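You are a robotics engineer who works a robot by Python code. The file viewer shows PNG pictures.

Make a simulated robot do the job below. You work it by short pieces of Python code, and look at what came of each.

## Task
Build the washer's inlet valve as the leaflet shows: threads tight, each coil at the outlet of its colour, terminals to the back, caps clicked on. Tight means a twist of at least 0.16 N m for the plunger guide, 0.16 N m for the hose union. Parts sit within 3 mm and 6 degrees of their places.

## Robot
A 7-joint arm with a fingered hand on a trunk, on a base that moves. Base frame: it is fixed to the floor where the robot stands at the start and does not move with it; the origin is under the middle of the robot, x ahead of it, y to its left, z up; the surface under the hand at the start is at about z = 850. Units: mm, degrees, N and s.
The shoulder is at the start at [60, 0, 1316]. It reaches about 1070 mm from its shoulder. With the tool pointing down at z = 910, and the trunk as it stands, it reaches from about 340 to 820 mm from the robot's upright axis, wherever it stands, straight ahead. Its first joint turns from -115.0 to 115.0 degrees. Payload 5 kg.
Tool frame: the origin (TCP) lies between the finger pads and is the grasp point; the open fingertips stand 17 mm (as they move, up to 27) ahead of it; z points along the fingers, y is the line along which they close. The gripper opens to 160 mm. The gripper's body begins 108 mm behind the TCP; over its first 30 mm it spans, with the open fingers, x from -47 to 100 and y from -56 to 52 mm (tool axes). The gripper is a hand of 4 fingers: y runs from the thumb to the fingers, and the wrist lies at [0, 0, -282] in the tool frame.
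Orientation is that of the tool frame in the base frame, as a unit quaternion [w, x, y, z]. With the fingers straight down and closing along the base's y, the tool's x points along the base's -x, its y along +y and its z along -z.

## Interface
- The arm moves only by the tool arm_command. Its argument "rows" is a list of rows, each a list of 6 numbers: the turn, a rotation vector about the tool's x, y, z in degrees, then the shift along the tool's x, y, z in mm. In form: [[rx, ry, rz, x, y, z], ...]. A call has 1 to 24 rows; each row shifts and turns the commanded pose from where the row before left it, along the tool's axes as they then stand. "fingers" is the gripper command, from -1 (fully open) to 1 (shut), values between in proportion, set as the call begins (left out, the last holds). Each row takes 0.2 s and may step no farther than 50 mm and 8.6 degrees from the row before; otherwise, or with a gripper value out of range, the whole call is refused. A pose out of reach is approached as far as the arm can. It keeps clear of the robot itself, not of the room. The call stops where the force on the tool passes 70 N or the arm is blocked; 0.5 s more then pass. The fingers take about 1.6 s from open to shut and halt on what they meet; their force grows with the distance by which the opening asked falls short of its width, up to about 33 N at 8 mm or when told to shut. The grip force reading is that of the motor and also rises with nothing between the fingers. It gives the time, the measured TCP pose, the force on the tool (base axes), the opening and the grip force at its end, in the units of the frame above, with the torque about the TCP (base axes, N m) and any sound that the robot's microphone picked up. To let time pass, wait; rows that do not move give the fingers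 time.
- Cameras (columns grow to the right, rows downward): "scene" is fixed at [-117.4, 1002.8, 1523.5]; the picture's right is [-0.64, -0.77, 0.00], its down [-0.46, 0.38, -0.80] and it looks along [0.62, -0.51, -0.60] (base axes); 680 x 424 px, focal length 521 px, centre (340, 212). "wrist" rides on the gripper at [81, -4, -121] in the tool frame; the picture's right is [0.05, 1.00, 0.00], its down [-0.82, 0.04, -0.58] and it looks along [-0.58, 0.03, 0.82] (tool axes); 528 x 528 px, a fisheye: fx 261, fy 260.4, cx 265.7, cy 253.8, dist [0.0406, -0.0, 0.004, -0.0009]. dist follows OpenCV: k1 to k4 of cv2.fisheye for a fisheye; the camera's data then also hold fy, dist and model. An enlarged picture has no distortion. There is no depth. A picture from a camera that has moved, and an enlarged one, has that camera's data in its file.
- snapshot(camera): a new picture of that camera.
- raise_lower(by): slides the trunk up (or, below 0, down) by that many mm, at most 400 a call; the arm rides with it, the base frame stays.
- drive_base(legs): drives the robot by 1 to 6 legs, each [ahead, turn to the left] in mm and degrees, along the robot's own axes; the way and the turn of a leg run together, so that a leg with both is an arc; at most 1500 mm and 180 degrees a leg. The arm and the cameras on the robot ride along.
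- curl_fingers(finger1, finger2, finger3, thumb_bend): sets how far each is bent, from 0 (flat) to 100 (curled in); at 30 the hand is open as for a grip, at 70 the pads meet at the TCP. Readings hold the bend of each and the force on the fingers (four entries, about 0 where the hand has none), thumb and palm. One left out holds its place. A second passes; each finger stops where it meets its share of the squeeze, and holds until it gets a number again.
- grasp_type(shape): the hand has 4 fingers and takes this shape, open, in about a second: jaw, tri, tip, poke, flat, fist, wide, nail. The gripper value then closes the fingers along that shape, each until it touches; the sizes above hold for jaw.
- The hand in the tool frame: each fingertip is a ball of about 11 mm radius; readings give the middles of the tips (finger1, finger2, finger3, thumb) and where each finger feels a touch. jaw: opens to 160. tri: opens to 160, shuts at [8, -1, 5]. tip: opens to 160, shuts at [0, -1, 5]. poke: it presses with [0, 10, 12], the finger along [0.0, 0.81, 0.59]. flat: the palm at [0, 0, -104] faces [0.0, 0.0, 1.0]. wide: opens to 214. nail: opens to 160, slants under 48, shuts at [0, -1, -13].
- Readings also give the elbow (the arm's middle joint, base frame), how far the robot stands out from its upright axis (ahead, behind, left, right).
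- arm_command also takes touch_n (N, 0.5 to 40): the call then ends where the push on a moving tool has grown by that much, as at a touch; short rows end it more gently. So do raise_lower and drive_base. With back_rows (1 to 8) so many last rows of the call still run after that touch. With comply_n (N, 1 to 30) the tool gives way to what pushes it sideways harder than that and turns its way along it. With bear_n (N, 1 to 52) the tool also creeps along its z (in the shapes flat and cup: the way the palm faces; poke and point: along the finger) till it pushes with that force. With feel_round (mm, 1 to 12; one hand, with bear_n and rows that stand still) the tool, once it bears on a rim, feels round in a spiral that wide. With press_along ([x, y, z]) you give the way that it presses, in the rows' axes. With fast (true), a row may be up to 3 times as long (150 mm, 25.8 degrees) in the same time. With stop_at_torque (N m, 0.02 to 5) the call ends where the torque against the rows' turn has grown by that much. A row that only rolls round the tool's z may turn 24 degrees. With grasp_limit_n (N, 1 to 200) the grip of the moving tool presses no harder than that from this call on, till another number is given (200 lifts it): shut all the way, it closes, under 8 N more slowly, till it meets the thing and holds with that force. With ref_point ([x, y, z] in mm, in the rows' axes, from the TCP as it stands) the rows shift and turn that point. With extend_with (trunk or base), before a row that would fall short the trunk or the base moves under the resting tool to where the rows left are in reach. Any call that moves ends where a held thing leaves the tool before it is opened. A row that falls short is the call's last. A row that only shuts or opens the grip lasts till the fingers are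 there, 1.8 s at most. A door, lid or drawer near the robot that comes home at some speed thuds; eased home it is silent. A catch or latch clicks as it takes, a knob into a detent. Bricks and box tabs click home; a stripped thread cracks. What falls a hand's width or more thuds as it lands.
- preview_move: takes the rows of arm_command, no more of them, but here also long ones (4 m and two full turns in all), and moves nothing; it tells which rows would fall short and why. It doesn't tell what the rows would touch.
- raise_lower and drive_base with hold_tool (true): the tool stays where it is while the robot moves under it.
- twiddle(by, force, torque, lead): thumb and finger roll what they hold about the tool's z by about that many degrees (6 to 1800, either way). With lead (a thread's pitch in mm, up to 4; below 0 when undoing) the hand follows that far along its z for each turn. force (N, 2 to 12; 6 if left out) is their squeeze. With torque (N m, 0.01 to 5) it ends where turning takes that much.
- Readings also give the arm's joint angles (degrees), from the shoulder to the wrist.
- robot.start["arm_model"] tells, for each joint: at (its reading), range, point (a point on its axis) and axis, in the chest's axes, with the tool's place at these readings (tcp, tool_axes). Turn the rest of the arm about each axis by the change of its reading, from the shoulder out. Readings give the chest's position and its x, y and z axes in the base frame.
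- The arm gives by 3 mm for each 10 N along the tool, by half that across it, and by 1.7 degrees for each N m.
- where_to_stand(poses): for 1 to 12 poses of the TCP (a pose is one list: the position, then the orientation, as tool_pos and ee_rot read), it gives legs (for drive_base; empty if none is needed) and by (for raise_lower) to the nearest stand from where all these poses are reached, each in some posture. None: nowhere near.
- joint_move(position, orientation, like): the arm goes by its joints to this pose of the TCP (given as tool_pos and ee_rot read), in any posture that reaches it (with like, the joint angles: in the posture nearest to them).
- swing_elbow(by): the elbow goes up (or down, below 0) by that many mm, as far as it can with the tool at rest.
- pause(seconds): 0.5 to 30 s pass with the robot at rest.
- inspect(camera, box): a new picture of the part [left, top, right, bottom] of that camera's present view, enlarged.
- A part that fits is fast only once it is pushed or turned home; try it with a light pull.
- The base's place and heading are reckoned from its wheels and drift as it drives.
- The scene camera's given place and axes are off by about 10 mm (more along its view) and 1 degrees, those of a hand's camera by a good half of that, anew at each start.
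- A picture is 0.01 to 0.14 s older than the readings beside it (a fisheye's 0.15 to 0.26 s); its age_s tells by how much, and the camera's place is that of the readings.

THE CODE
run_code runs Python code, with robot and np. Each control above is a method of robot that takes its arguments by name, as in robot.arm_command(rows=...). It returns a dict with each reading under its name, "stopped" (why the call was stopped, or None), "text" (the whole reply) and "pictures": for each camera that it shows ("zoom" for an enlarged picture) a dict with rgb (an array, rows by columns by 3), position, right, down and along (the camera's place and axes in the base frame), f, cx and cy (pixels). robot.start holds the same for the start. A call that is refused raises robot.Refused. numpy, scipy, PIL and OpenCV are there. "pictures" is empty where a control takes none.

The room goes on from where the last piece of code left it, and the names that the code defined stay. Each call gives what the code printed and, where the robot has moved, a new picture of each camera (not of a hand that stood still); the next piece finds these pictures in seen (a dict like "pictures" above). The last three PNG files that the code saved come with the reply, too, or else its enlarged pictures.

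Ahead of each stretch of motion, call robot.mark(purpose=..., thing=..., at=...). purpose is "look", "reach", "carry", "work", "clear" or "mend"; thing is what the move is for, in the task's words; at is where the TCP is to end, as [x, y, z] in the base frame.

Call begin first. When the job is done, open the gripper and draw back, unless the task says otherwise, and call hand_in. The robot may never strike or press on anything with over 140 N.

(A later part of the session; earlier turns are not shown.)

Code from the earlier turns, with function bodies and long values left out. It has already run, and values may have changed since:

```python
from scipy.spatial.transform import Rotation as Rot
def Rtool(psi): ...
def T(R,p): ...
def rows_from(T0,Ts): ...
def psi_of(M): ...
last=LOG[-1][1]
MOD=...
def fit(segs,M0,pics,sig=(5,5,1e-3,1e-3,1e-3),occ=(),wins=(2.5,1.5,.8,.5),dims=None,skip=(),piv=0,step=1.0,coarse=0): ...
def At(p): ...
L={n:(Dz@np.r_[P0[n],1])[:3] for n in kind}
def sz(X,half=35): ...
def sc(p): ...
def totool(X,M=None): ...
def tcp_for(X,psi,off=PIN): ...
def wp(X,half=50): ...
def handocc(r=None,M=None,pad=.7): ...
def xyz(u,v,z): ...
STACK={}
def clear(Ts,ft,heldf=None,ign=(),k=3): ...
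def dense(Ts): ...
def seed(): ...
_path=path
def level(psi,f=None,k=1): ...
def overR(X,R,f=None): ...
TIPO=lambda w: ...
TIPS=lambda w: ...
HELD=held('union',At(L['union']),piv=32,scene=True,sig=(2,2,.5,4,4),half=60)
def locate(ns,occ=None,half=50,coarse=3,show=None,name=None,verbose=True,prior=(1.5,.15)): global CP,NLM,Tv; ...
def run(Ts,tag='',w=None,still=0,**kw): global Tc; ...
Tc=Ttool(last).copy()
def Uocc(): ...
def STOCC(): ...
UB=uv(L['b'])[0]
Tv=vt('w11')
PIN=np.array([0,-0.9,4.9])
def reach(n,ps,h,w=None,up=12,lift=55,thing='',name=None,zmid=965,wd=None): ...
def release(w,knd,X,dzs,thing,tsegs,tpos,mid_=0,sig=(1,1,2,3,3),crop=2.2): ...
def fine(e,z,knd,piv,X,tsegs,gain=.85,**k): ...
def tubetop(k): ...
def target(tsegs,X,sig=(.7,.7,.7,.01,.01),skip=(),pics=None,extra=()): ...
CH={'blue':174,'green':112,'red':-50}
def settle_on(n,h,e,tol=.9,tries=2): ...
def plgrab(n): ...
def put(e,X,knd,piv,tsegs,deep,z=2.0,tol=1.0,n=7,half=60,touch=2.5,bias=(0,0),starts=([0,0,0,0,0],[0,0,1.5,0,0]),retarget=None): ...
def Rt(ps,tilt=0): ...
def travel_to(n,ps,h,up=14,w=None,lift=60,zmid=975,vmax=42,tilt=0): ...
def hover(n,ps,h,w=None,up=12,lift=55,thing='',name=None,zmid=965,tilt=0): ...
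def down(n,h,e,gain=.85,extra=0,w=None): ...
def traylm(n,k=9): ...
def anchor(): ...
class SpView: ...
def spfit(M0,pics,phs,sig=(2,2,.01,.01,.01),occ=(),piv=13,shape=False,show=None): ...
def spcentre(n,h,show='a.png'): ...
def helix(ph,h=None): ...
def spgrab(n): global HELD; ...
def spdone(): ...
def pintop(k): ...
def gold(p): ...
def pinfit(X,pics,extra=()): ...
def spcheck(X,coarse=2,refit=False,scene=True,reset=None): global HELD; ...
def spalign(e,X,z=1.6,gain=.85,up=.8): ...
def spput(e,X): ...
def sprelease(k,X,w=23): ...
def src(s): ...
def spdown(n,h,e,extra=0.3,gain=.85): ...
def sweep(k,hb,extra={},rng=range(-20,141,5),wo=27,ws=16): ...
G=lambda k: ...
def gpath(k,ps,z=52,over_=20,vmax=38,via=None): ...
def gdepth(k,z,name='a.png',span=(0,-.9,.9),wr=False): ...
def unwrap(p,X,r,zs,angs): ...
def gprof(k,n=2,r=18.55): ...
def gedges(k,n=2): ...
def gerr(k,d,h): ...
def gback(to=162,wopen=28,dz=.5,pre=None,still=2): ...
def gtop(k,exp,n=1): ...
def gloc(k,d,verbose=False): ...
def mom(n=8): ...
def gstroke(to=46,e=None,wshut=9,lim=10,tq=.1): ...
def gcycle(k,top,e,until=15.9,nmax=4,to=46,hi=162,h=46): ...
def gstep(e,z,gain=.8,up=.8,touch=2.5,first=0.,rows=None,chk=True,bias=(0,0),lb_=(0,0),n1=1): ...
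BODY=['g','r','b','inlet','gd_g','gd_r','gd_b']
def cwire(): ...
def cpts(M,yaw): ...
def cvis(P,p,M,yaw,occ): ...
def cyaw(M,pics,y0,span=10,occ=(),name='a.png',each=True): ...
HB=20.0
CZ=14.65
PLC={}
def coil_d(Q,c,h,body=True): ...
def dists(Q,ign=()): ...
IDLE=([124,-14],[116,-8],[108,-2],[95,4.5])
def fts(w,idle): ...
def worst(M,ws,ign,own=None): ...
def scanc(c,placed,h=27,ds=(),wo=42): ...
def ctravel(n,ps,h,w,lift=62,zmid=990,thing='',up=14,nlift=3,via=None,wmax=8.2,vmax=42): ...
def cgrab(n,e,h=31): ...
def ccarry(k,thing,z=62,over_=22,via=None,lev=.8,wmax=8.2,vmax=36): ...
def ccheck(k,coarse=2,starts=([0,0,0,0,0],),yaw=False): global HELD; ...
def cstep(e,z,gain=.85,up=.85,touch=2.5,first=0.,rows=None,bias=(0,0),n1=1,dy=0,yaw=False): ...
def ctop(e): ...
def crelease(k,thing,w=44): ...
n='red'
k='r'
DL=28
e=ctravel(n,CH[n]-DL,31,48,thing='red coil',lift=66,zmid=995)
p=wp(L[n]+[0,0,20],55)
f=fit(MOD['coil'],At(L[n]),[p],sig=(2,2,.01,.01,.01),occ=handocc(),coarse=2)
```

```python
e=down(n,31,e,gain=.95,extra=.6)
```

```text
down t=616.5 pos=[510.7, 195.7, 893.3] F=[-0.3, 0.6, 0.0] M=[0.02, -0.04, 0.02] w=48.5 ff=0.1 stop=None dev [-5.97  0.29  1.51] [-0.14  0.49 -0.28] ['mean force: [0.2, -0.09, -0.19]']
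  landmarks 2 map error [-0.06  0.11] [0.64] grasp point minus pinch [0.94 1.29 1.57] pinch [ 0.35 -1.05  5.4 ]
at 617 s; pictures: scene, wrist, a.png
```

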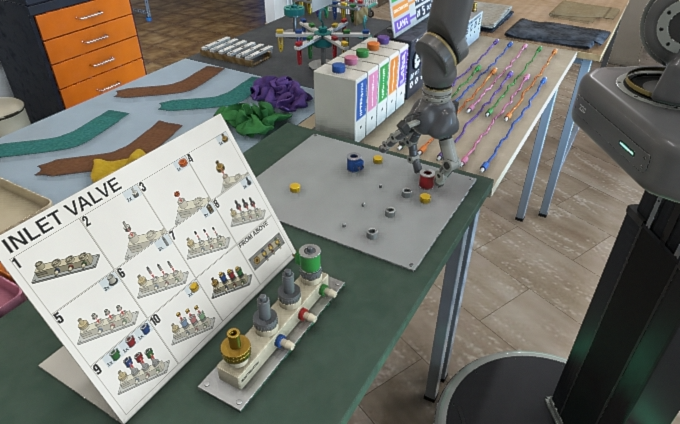

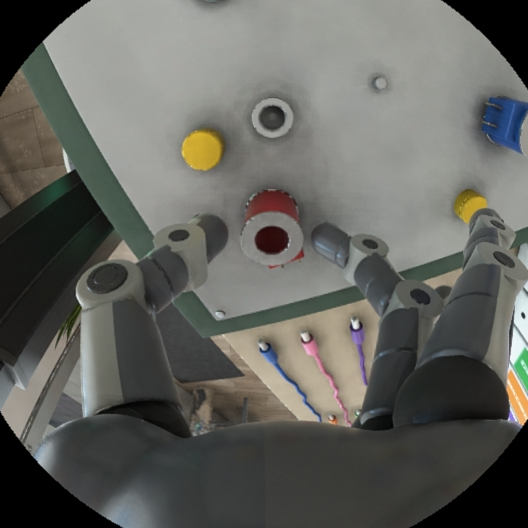

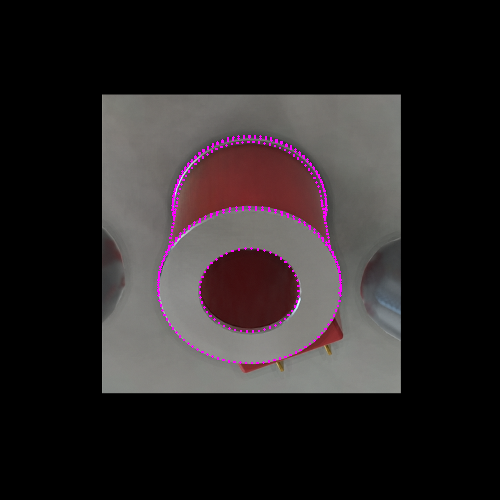

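```python
DL=cgrab(n,e*[.9,1.4,1.1])
```

```text
centre t=617.0 pos=[513.9, 197.5, 892.4] F=[0.1, -0.4, 0.6] M=[0.02, 0.0, -0.01] w=48.5 ff=0.1 stop=None psi -94.8 j7 -2.3 [0.1, 0.0, 0.0] []
close t=619.1 pos=[513.8, 197.3, 892.3] F=[0.2, 0.1, 0.3] M=[-0.02, 0.03, 0.0] w=30.4 ff=9.0 stop=None dev [-4.19  1.15  2.24] [-0.14  0.49 -0.28] ['mean force: [0.02, 0.15, -0.03]']
   [[30.5, 101.2, 1.9], [0.4, 24.0, 5.9], [-29.7, 105.6, -0.3], [-0.1, -28.0, 4.7]] [0.0, 7.7, 0.0, 0.0, 7.6, 0.1] [None, [-2.2, 17.8, 4.0], None, [-0.7, -17.5, 1.9]]
coil [0.58, 0.41] bottom in tool [ 0.47 -1.58 35.37] axis in tool [-2.17  1.25] lean [ 1.84 -2.01]
  heading -68.0 [[(-67.5, 13), (-68.0, 6)], [(-74.5, 0), (-74.5, 0)]]
  delta 26.787607806381985
at 619 s; pictures: scene, wrist, b.png, a.png
```

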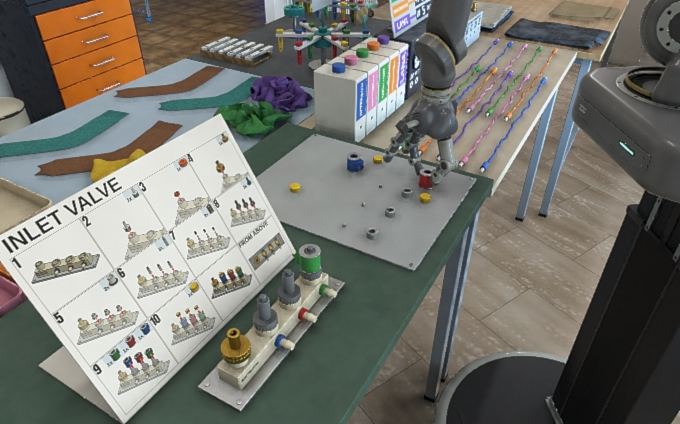

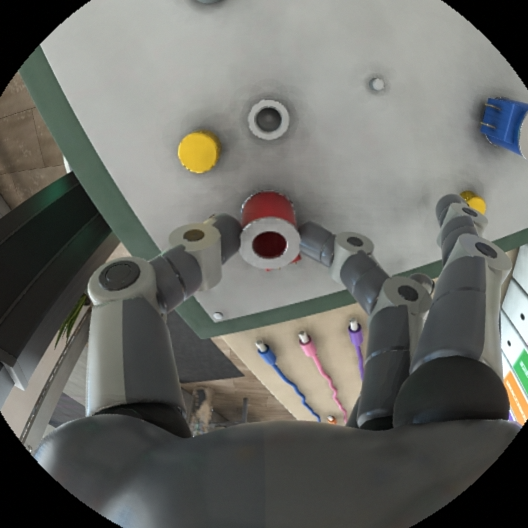

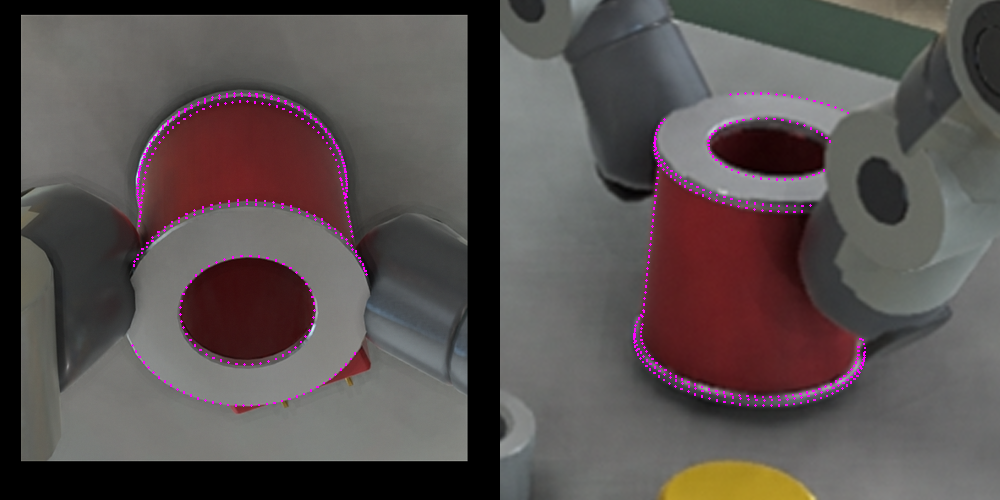

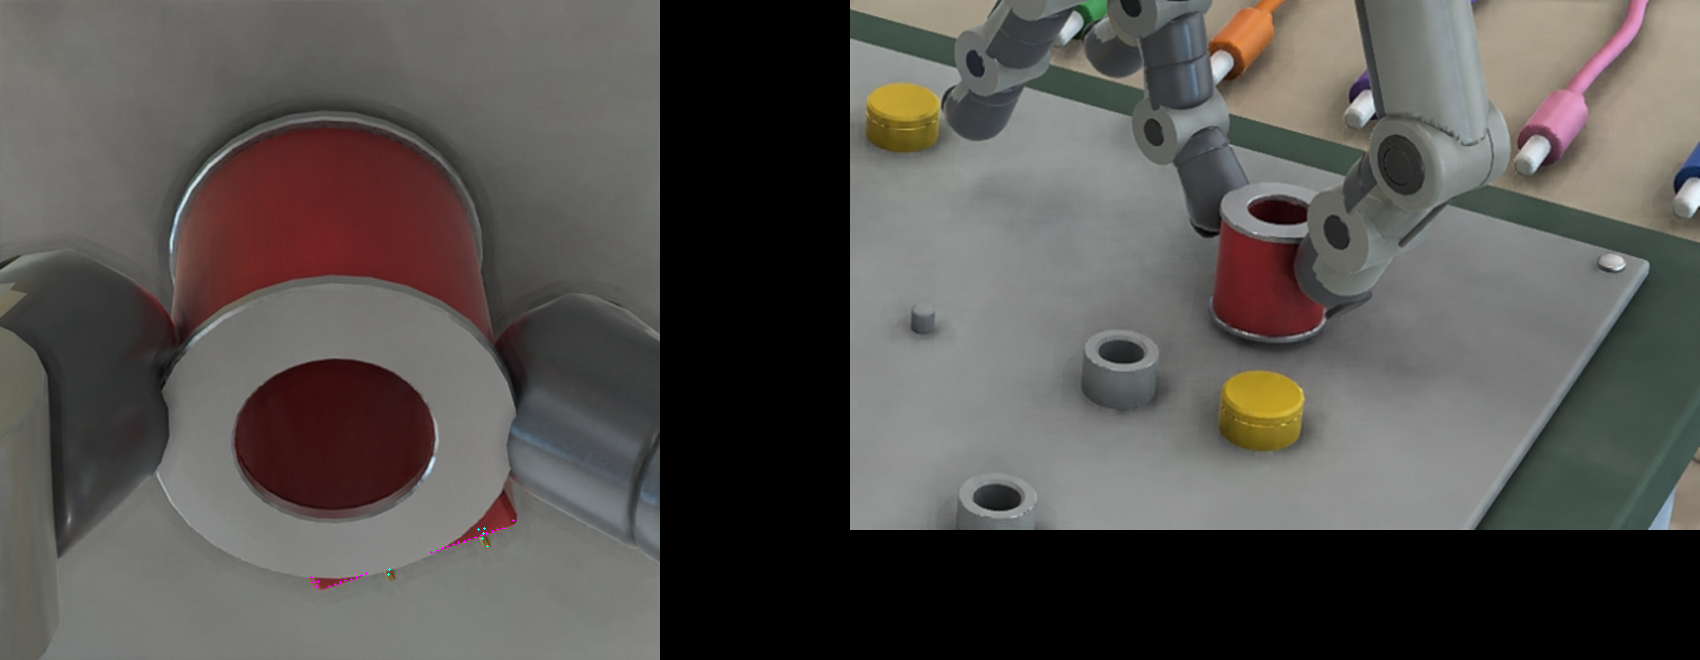

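```python
Rf=level(HB-HELD['dl'],k=1);M=T(Rf,overR(L[k]+[0,0,CZ],Rf))
for w_ in(32,38,41,44):
    print(w_,[clear([M],fts(w_,i),None,('gd_'+k,k),2) for i in (IDLE[0],IDLE[1],IDLE[3])])
r=ccarry(k,'red coil',over_=30,lev=1,via=[xyz(UB-25,330,1020)])
e=ccheck(k,4)
```

```text
32 [[(6.0, 'c_g'), (6.0, 'co_g')], [(6.0, 'c_g'), (6.0, 'co_g')], [(6.0, 'c_g'), (6.0, 'co_g')]]
38 [[(4.9, 'c_g'), (4.9, 'co_g')], [(4.9, 'c_g'), (4.9, 'co_g')], [(4.9, 'c_g'), (4.9, 'co_g')]]
41 [[(4.4, 'c_g'), (4.4, 'co_g')], [(4.4, 'c_g'), (4.4, 'co_g')], [(4.4, 'c_g'), (4.4, 'co_g')]]
44 [[(3.9, 'c_g'), (3.9, 'co_g')], [(3.9, 'c_g'), (3.9, 'co_g')], [(3.9, 'c_g'), (3.9, 'co_g')]]
20 [(12.9, 'gd_r'), (24.4, 'cap2'), (29.1, 'c_g'), (29.1, 'co_g'), (29.5, 'gd_g')] every row is in reach
fingertips at the 
carry t=624.0 pos=[386.5, 673.9, 996.7] F=[0.2, 0.1, -0.9] M=[0.0, 0.01, 0.02] w=30.3 ff=8.6 stop=None dev [ 0.81  4.59 -1.75] [-0.16  0.54 -0.44] ['mean force: [0.0, 0.11, -0.83]']
locate [-0.04  0.02  0.02  0.06 -0.32 -0.88] {'g': (0.03, 0.63), 'r': (0.06, 0.84), 'b': (0.07, 0.85), 'inlet': (0.11, 0.77), 'gd_g': (0.12, 0.35), 'gd_r': (0.1, 0.56), 'gd_b': (0.09, 0.6)} 
  true-cmd [ 2.85  3.44 -1.22] tilt [ 0.38 -1.82 -0.58]
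coil [0.67, 0.44] bottom in tool [ 1.14 -1.78 34.98] axis in tool [-3.58  1.9 ] lean [1.97 1.05]
  bottom minus target [ 1.83  2.96 61.15] tips [0.4, 24.0, 5.9] [-0.1, -28.0, 4.7]
  heading by the hand 19.389566919205315
at 624 s; pictures: scene, wrist, a.png
```

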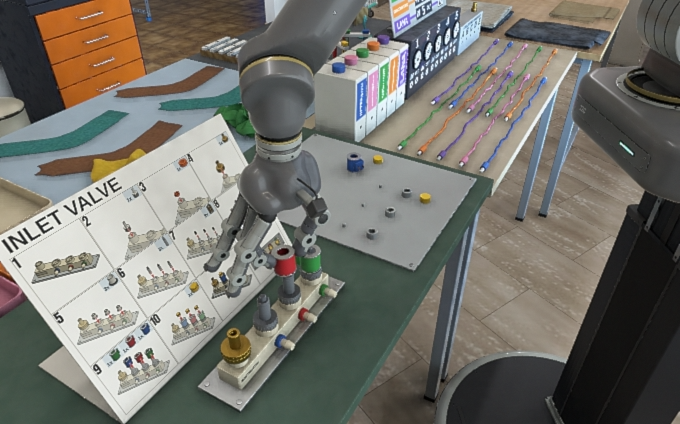

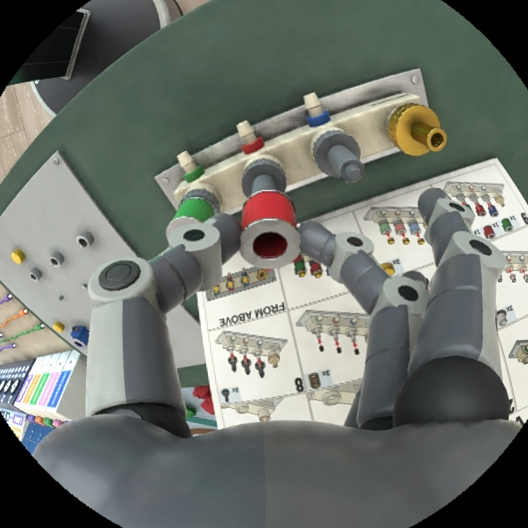

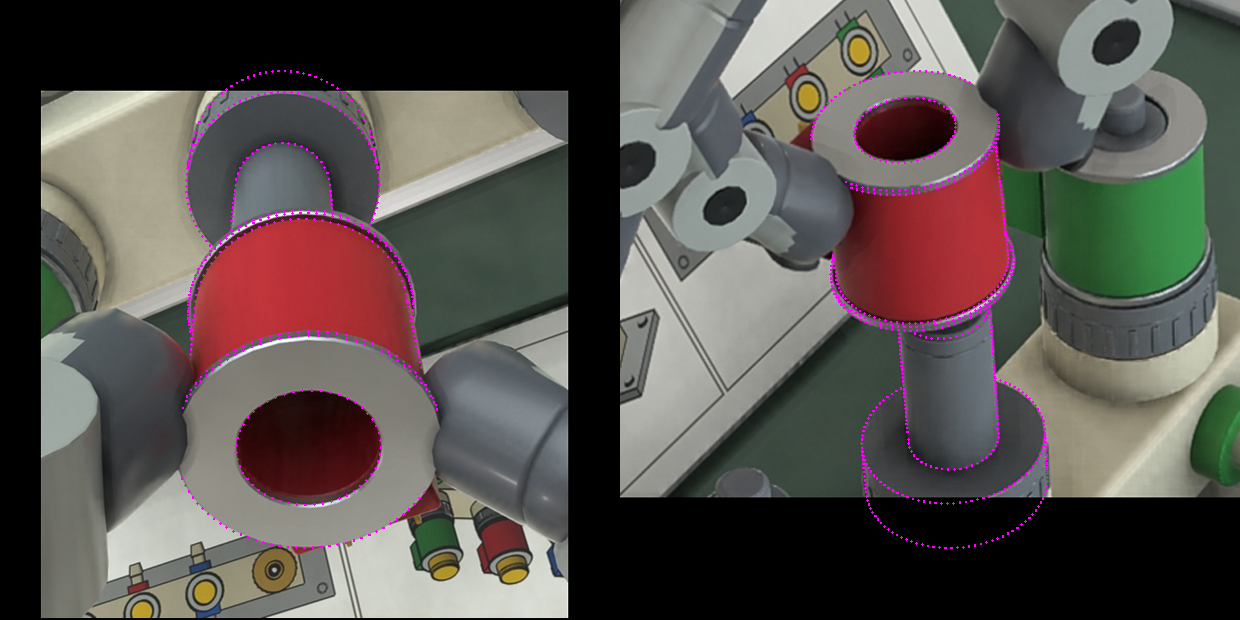

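```python
e=cstep(e,52.8,first=1.5,n1=2,gain=.9,up=.7)
```

```text
lower t=625.3 pos=[384.3, 672.1, 987.3] F=[0.3, -0.2, 0.3] M=[-0.02, -0.04, 0.01] w=30.3 ff=9.0 stop=None dev [ 1.05  5.92 -2.75] [-0.54  0.39 -0.09] []
rest t=626.0 pos=[384.4, 671.9, 987.1] F=[-0.1, -0.1, -1.0] M=[0.02, -0.02, 0.08] w=30.3 ff=9.0 stop=None
locate [-0.04  0.07 -0.08  0.38 -0.54  0.22] {'g': (0.05, 0.69), 'r': (0.01, 0.66), 'b': (0.11, 0.8), 'inlet': (0.1, 0.78), 'gd_g': (0.1, 0.4), 'gd_r': (0.04, 0.56), 'gd_b': (0.19, 0.58)} 
  true-cmd [ 2.37  4.32 -2.27] tilt [ 0.93 -3.26 -0.07]
coil [0.63, 0.49] bottom in tool [ 1.21 -1.77 34.91] axis in tool [-3.75  1.84] lean [0.69 0.46]
  bottom minus target [-0.28  1.06 51.77] tips [0.4, 24.0, 5.9] [-0.1, -28.0, 4.7]
  heading by the hand 19.82123865782396
at 626 s; pictures: scene, wrist, a.png
```

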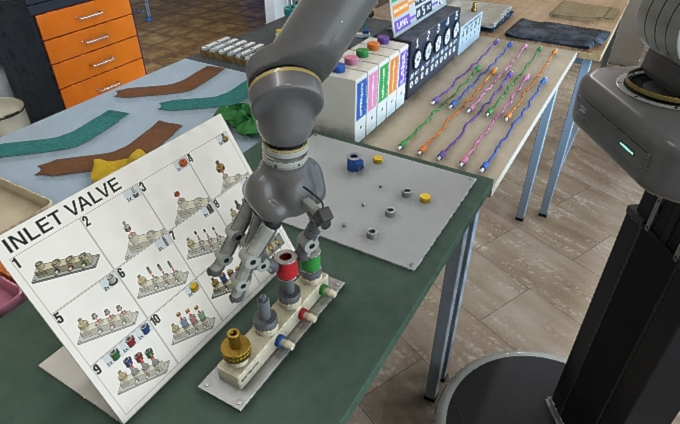

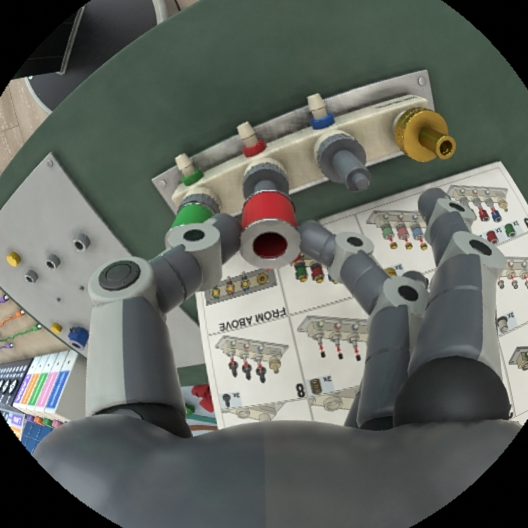

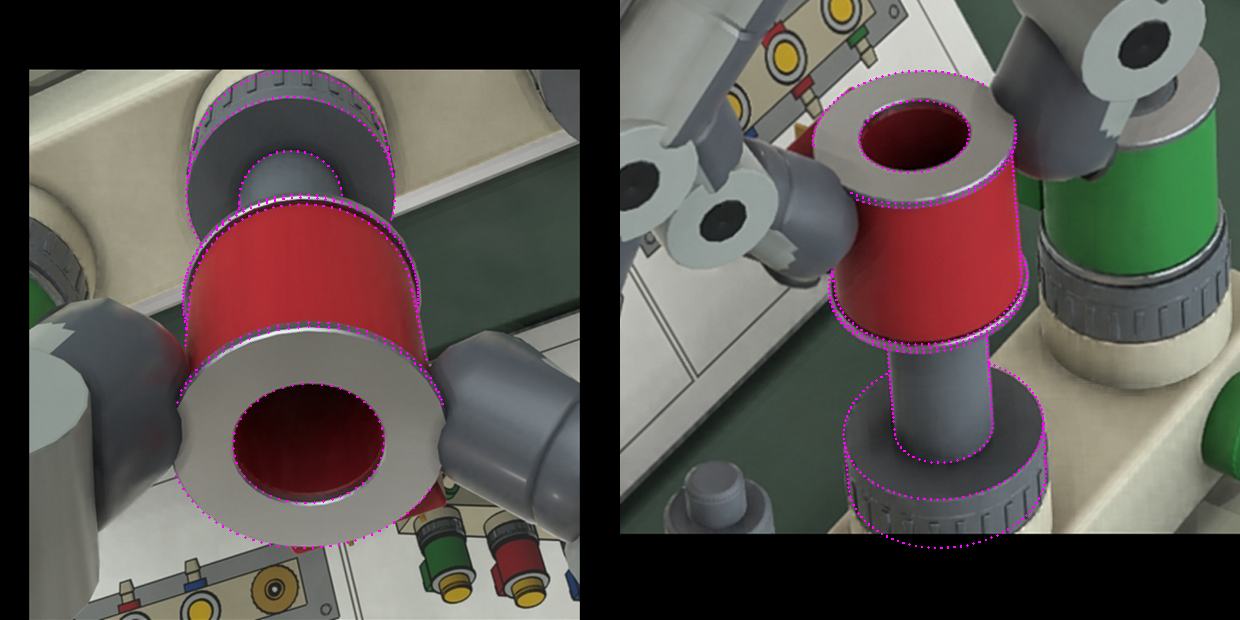

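```python
e=cstep(e,32,first=0,gain=.95,up=0,touch=3.0,rows=7,dy=-.6,yaw=True)
print(last['mean force'])
M=Tv.copy();M[:3,3]+=[*-ctop(e)[:2],-(e[2]-CZ)];print([clear([M],fts(w_,i),None,('gd_'+k,k),3) for w_,i in ((31,IDLE[3]),(42,IDLE[1]),(42,IDLE[0]))])
```

```text
lower t=628.0 pos=[383.2, 672.1, 968.3] F=[0.3, 0.1, -0.7] M=[-0.01, 0.03, 0.02] w=30.5 ff=9.0 stop=None dev [-0.33  6.92 -1.98] [-0.53  0.28 -0.3 ] []
rest t=628.7 pos=[382.9, 672.0, 968.3] F=[-0.4, -0.9, -0.5] M=[-0.04, -0.02, -0.01] w=30.5 ff=8.9 stop=None
locate [-0.05  0.1  -0.06  1.15  0.06 -0.32] {'g': (0.04, 0.58), 'r': (0.07, 0.81), 'b': (0.15, 0.75), 'inlet': (0.09, 0.75), 'gd_g': (0.28, 0.31), 'gd_r': (0.14, 0.51), 'gd_b': (0.25, 0.58)} 
  true-cmd [ 2.56  4.55 -1.74] tilt [ 0.83 -3.2  -0.34]
coil [0.53, 0.47] bottom in tool [ 1.4  -1.79 34.35] axis in tool [-3.66  3.05] lean [0.85 1.71]
  bottom minus target [-0.09  0.24 33.07] tips [-0.2, 25.4, 5.7] [-0.2, -27.4, 3.0]
  heading by the hand 18.947403646257218
  heading 19.4 [[(20.15, 15), (18.9, 4)], [(24.4, 8), (18.9, 4)]]
[-0.11, -0.27, -1.0]
[[(5.7, 'c_g'), (5.7, 'co_g'), (7.9, 'gd_b')], [(3.8, 'c_g'), (3.8, 'co_g'), (5.3, 'gd_b')], [(3.8, 'c_g'), (3.8, 'co_g'), (5.3, 'gd_b')]]
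at 629 s; pictures: scene, wrist, a.png, b.png
```

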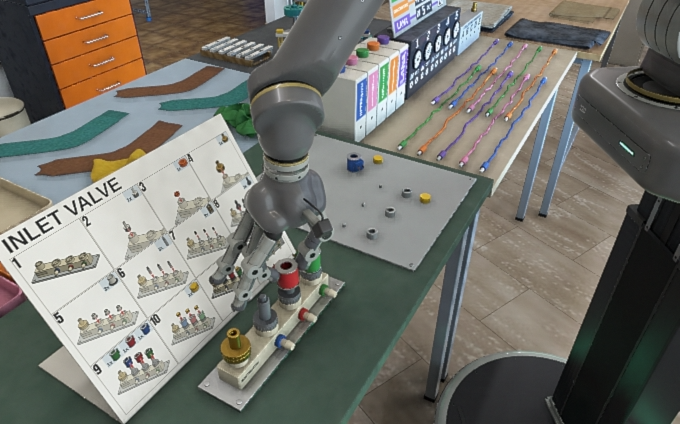

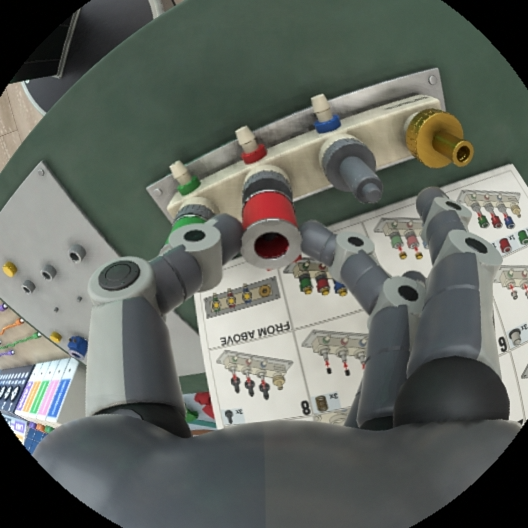

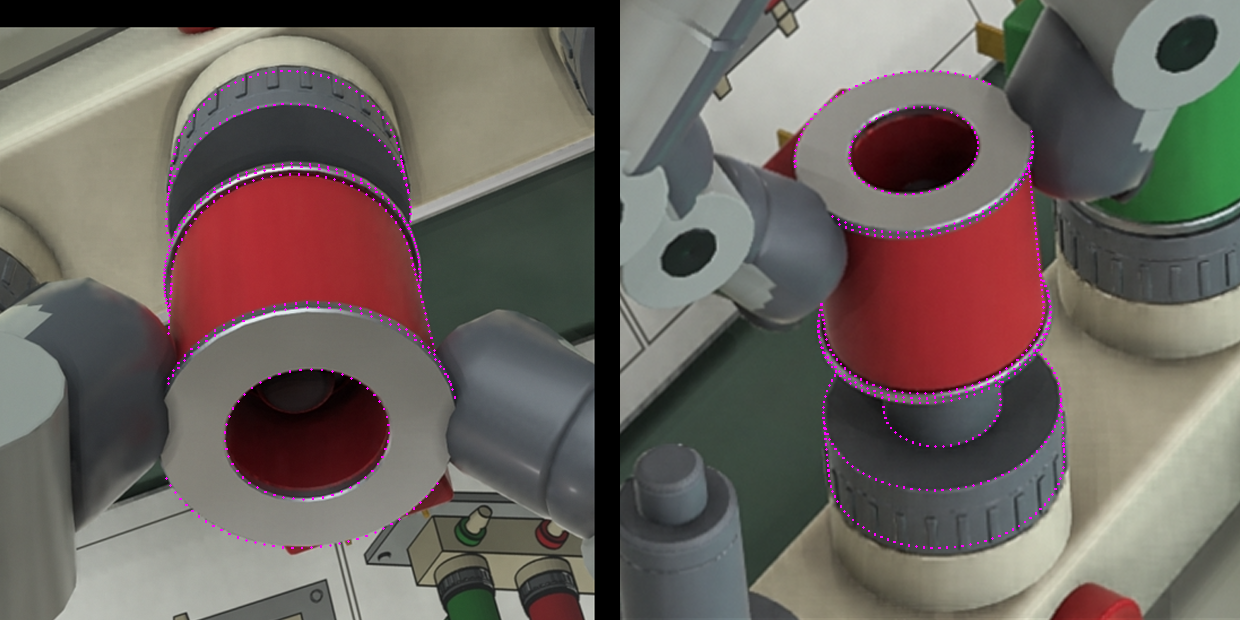

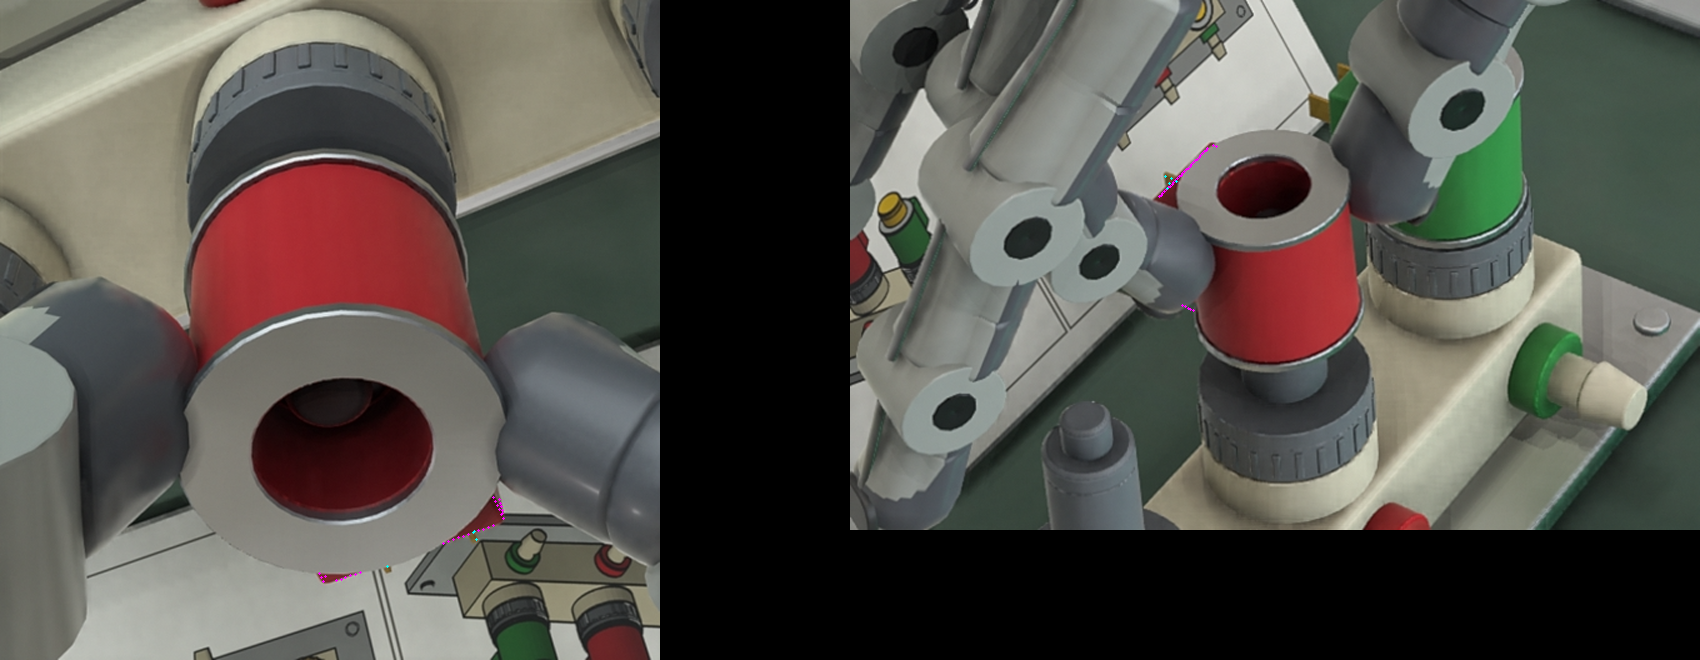

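```python
e=cstep(ctop(e),CZ-3,first=1,gain=.9,up=0,touch=3.0,rows=8,yaw=True)
print(last['mean force'],last['touch'])
```

```text
lower t=631.3 pos=[382.9, 669.6, 950.2] F=[0.1, 0.6, 0.2] M=[0.05, -0.01, 0.02] w=30.6 ff=9.1 stop=stopped in row 9: the force on the tool changed by as much as was asked; the commanded pose now lies on the row's line, as far along as the tool got dev [-0.31  5.45 -1.98] [-0.42  0.27 -0.19] []
rest t=632.0 pos=[382.9, 669.6, 950.2] F=[0.0, 0.7, 0.3] M=[0.0, 0.02, -0.02] w=30.6 ff=9.1 stop=None
locate [-0.13  0.11  0.01  0.52  0.94 -0.52] {'g': (0.16, 0.59), 'r': (0.22, 0.65), 'b': (0.1, 0.66), 'inlet': (0.14, 0.76), 'gd_g': (0.95, 0.85), 'gd_r': (0.66, 0.7), 'gd_b': (0.08, 0.6)} 
  true-cmd [ 1.81  4.31 -1.2 ] tilt [ 0.84 -3.22 -0.27]
coil [0.56, 0.5] bottom in tool [ 0.51 -1.32 34.87] axis in tool [-2.64  2.02] lean [-0.33  0.81]
  bottom minus target [-0.17 -0.68 15.05] tips [-0.2, 25.4, 5.7] [-0.2, -27.4, 3.0]
  heading by the hand 19.022974911529086
  heading 18.5 [[(19.5, 14), (18.5, 4)], [(23.5, 7), (18.75, 7)]]
[0.18, 0.36, 0.19] [None, [-2.0, 17.1, 4.8], None, [-0.3, -17.5, 2.0]]
at 632 s; pictures: scene, wrist, a.png, b.png
```

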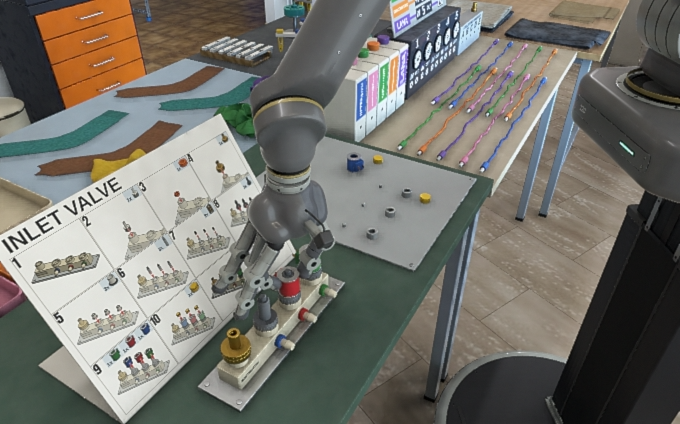

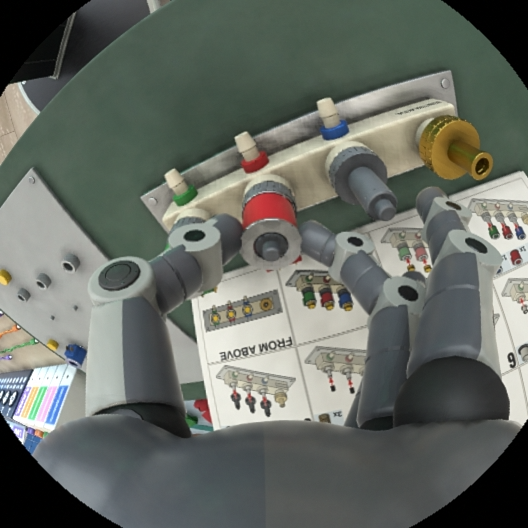

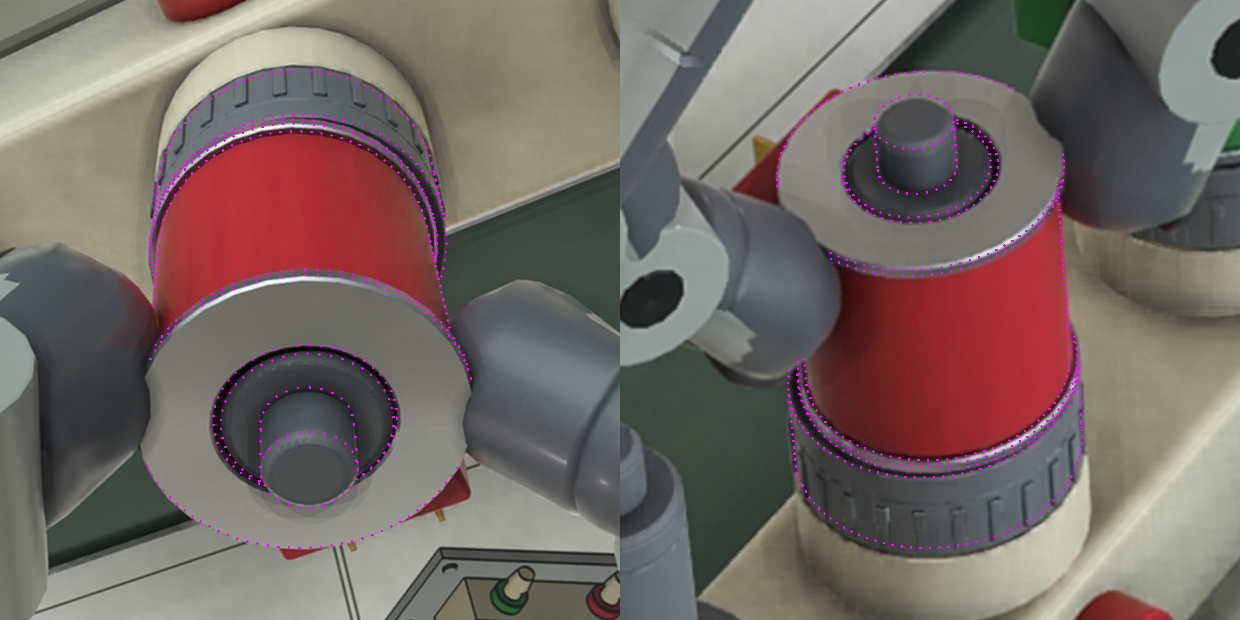

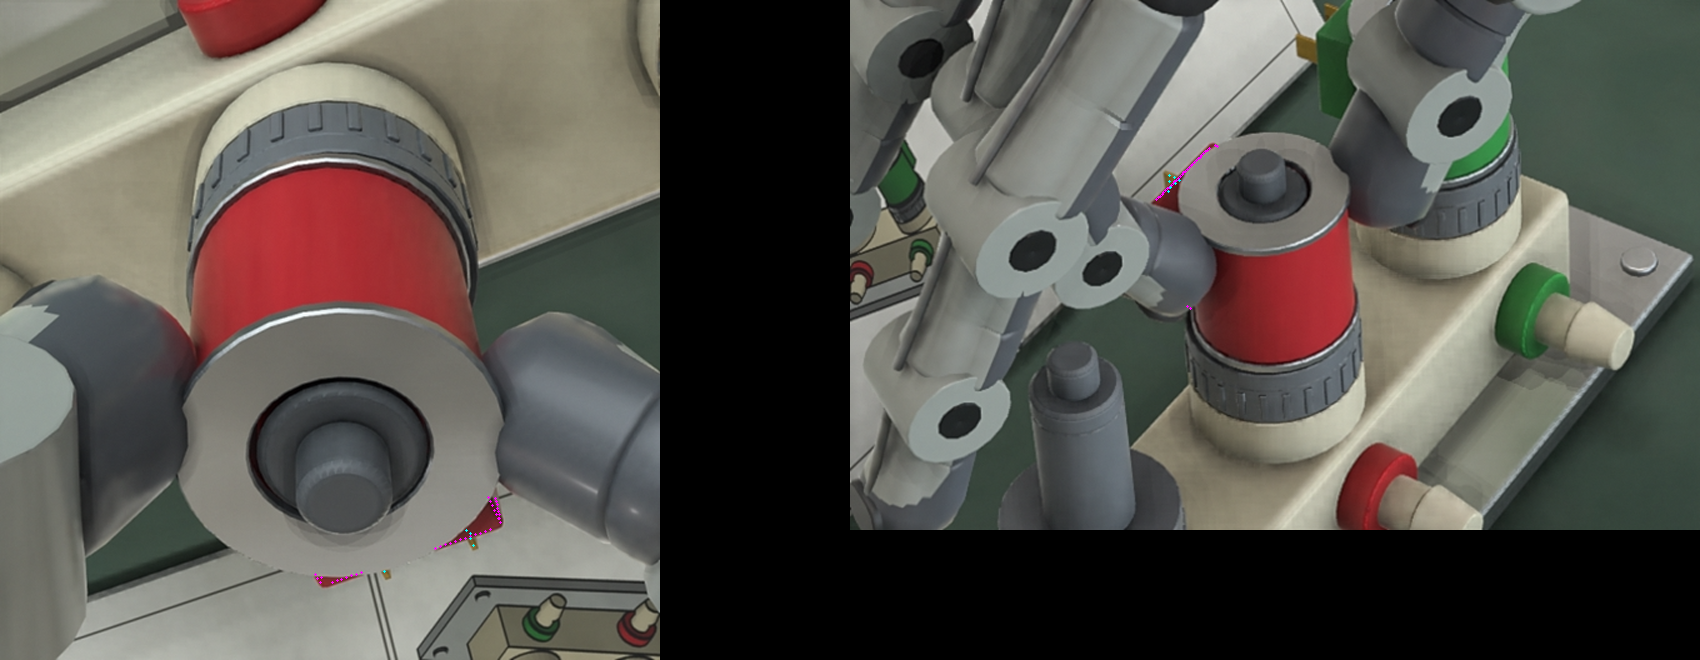

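```python
BODY=['g','r','b','inlet','gd_b']
y=crelease(k,'red coil',w=42)
```

```text
open t=633.7 pos=[382.9, 669.5, 950.2] F=[0.7, 0.3, -0.2] M=[0.01, 0.01, 0.0] w=41.1 ff=0.2 stop=None dev [-0.31  5.35 -1.98] [-0.53  0.28 -0.19] ['mean force: [-0.01, -0.02, -0.05]']
  coil seat [ 0.01 -0.44  0.17] [0.54, 0.51] [-0.61  0.03]
  heading 18.0 [[(19.0, 23), (18.25, 5)], [(16.25, 10), (18.5, 13)]]
[(1.5, 'c_r'), (1.5, 'co_r'), (3.9, 'c_g'), (3.9, 'co_g')]
at 634 s; pictures: scene, wrist, b.png
```

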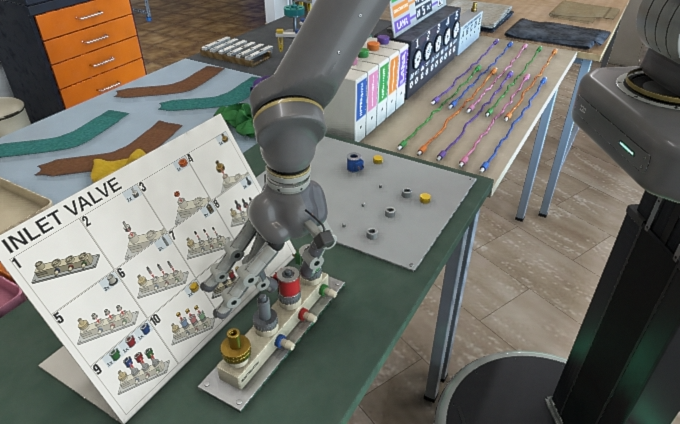

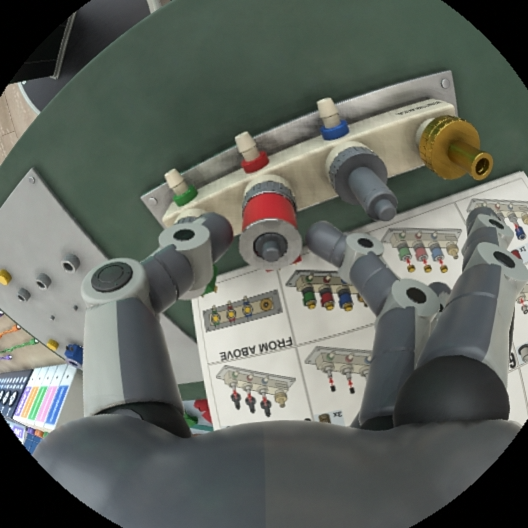

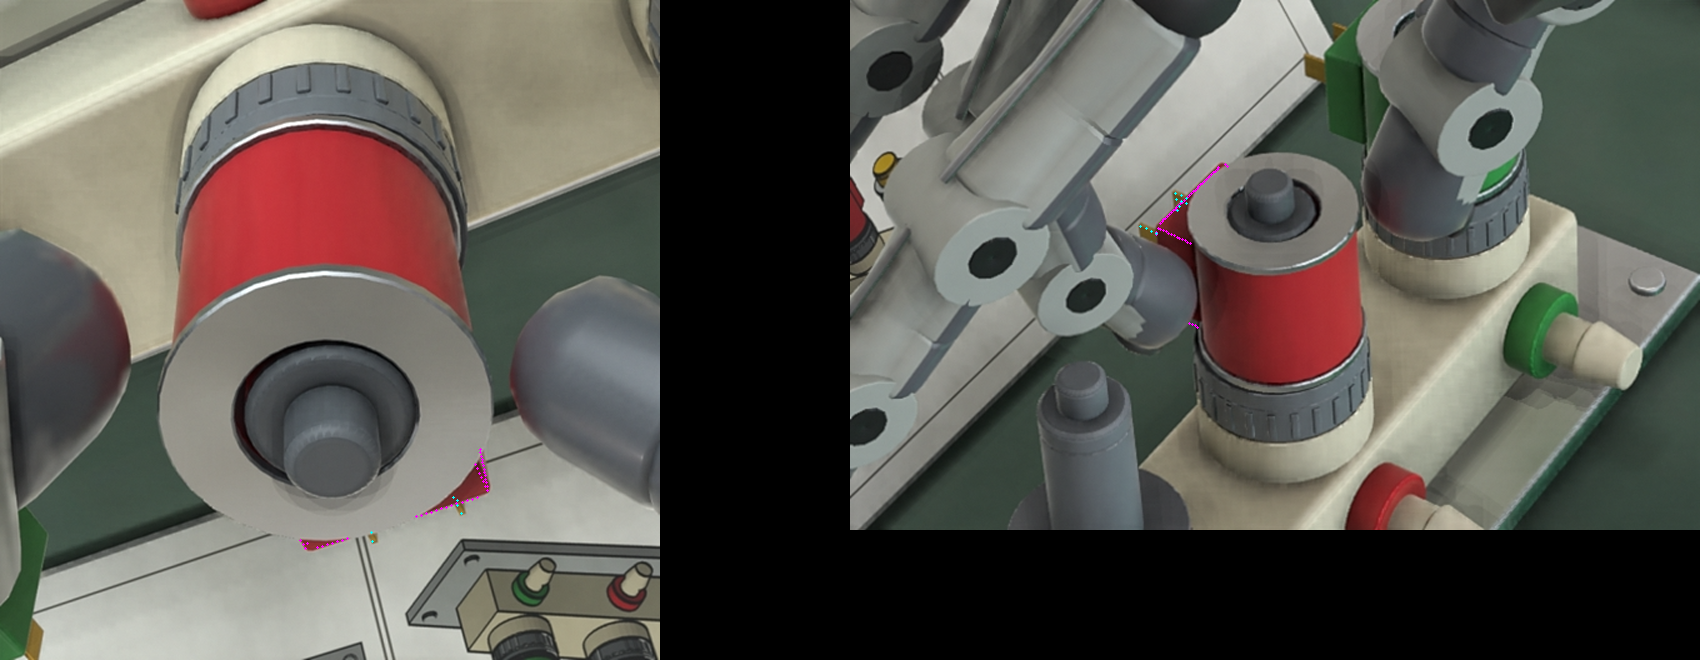

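```python
n='blue';k='b'
for d in(-24,-27,-30,144,147,150):
  for h in(31,32.5):
    pk=(CH[n]-d+180)%360-180;pp=(HB-d+180)%360-180
    a,own=worst(T(Rtool(pk),tcp_for(L[n]+[0,0,h],pk)),(48,31),(n,'table'),(L[n],CH[n]))
    M=T(Rtool(pp),tcp_for(L[k]+[0,0,CZ+h],pp))
    print(d,h,round(pk),round(pp),'own',own,a,[clear([M],fts(w_,i),None,('gd_b','b','co_r','co_g'),3) for w_,i in ((31,IDLE[3]),(42,IDLE[1]))])
```

```text
-24 31 -161 44 own 0.0 (20.6, 'cap3') [[(5.8, 'c_r'), (10.8, 'union'), (11.7, 'gd_r')], [(3.8, 'c_r'), (8.6, 'gd_r'), (9.8, 'union')]]
-24 32.5 -161 44 own 0.5 (21.5, 'cap3') [[(7.0, 'c_r'), (11.2, 'union'), (12.4, 'gd_r')], [(5.2, 'c_r'), (9.1, 'gd_r'), (10.8, 'union')]]
-27 31 -158 47 own -0.5 (22.4, 'cap3') [[(6.6, 'c_r'), (12.3, 'union'), (12.8, 'gd_r')], [(4.7, 'c_r'), (10.2, 'gd_r'), (11.6, 'union')]]
-27 32.5 -158 47 own -0.1 (23.3, 'cap3') [[(7.8, 'c_r'), (12.7, 'union'), (13.7, 'gd_r')], [(6.0, 'c_r'), (10.7, 'gd_r'), (12.5, 'union')]]
-30 31 -155 50 own -1.2 (24.6, 'cap3') [[(7.6, 'c_r'), (14.0, 'gd_r'), (14.3, 'union')], [(5.8, 'c_r'), (11.8, 'gd_r'), (13.5, 'union')]]
-30 32.5 -155 50 own -0.7 (25.5, 'cap3') [[(8.7, 'c_r'), (14.7, 'union'), (14.8, 'gd_r')], [(7.0, 'c_r'), (12.5, 'gd_r'), (14.4, 'union')]]
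144 31 31 -124 own -1.2 (29.4, 'cap3') [[(6.3, 'c_r'), (13.7, 'c_g'), (13.7, 'gd_r')], [(5.0, 'c_r'), (12.5, 'gd_r'), (16.0, 'c_g')]]
144 32.5 31 -124 own -0.9 (30.1, 'cap3') [[(7.2, 'c_r'), (13.9, 'c_g'), (14.3, 'gd_r')], [(5.9, 'c_r'), (13.1, 'gd_r'), (16.8, 'c_g')]]
147 31 28 -127 own -0.4 (27.9, 'cap3') [[(4.6, 'c_r'), (10.7, 'c_g'), (11.7, 'gd_r')], [(2.9, 'c_r'), (10.1, 'gd_r'), (11.0, 'c_g')]]
147 32.5 28 -127 own -0.2 (28.6, 'cap3') [[(5.5, 'c_r'), (10.9, 'c_g'), (12.4, 'gd_r')], [(3.9, 'c_r'), (10.8, 'gd_r'), (12.1, 'c_g')]]
150 31 25 -130 own 0.3 (26.4, 'cap3') [[(3.0, 'c_r'), (9.0, 'c_g'), (9.9, 'gd_r')], [(1.1, 'c_r'), (6.9, 'c_g'), (7.8, 'gd_r')]]
150 32.5 25 -130 own 0.5 (27.2, 'cap3') [[(4.1, 'c_r'), (9.2, 'c_g'), (10.6, 'gd_r')], [(2.2, 'c_r'), (8.2, 'c_g'), (8.6, 'gd_r')]]
at 634 s; pictures: none, as the robot has not moved
```

```python
def ypath(wps,dpsi,Rf,T0=None,vmax=40,wmax=8.2,rad=50,acc=12,y0=0,y1=0):
    "path with a given total yaw (any size), spread evenly over the rows between y0 and the last y1"
    T0=Tc if T0 is None else T0;p0=psi_of(T0)
    for vm in np.arange(vmax,8,-1.):
        Ts=_path(wps,None,vmax=vm,rad=rad,T0=T0,acc=acc);m=len(Ts)-y0-y1
        w=np.minimum(np.minimum(np.arange(1,m+1)/2.5,np.arange(m,0,-1)/2.5),1)
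        if abs(dpsi)/w.sum()<=wmax: break
    f=np.r_[np.zeros(y0),np.cumsum(w)/w.sum(),np.ones(y1)]
    t0=Rot.from_matrix(Rtool(p0).T@T0[:3,:3]).as_rotvec();t1=Rot.from_matrix(Rtool(p0+dpsi).T@Rf).as_rotvec()
    for M,x in zip(Ts,f): M[:3,:3]=Rtool(p0+dpsi*x)@Rot.from_rotvec(t0*(1-x)+t1*x).as_matrix()
    return Ts
DL=-26;ps=CH[n]-DL-360;R_=Rt(ps);here=Tc[:3,3].copy();tgt=L[n]+[0,0,31.5+14]-R_@PIN
up_=[T(Tc[:3,:3],here+[0,0,z]) for z in(4,12,24,38)]
Ts=ypath([here+[0,0,68],xyz(UB-20,330,1005),tgt+[0,0,55],tgt],ps-psi_of(Tc),R_,T0=up_[-1],y0=1,y1=1,acc=14)
c=clear(dense(up_+Ts)[6:],TIPO(48),None,('table',),5);print(len(Ts),c,robot.preview_move(rows=rows_from(Tc,(up_+Ts)[1::2]+[Ts[-1]]))['text'][:60])
assert c[0][0]>4
robot.mark(purpose='reach',thing='blue coil',at=(tgt-[0,0,14]).tolist())
r=run(up_,'lift');assert not r['stopped']
r=run(Ts,'travel',w=48,still=4)
locate(traylm(n),coarse=4,prior=(2.5,.25));e=totool(L[n]+[0,0,31.5],Tv)-PIN;print(e)
p=wp(L[n]+[0,0,20],55);f=fit(MOD['coil'],At(L[n]),[p],sig=(2,2,.01,.01,.01),occ=handocc(),coarse=2);print(f['x'],f['q'])
y=cyaw(f['M'],[p],CH[n],occ=handocc())
```

```text
23 [(8.0, 'blue'), (24.3, 'c_r'), (24.3, 'co_r'), (25.0, 'c_g'), (25.0, 'co_g')] every row is in reach
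fingertips at the last pose, as now be
lift t=635.0 pos=[384.0, 670.2, 987.6] F=[-0.2, -0.5, -1.4] M=[-0.01, 0.01, -0.03] w=41.1 ff=0.1 stop=None dev [-0.89  1.8  -0.98] [-0.53  0.28 -0.19] []
travel t=641.0 pos=[672.2, 271.4, 904.5] F=[0.1, -0.2, 0.0] M=[-0.01, 0.02, -0.01] w=46.7 ff=0.1 stop=None dev [-5.13  0.11 -1.81] [-0.08  0.45 -0.27] ['mean force: [0.04, -0.03, 0.31]']
locate [ 0.19 -0.1  -0.04 -0.12 -0.43  0.12] {'blue': (0.29, 0.69), 'cap1': (0.07, 0.73), 'cap2': (0.09, 0.6), 'p0': (0.32, 0.3)} 
  true-cmd [-4.12 -3.54 -1.58] tilt [ 0.21  0.65 -0.46]
[ 5.27 -1.72 12.39]
[ 0.32 -0.08  0.   -0.    0.  ] [0.7]
  heading 175.75 [[(175.5, 47), (176.75, 16)]]
at 641 s; pictures: scene, wrist, a.png
```

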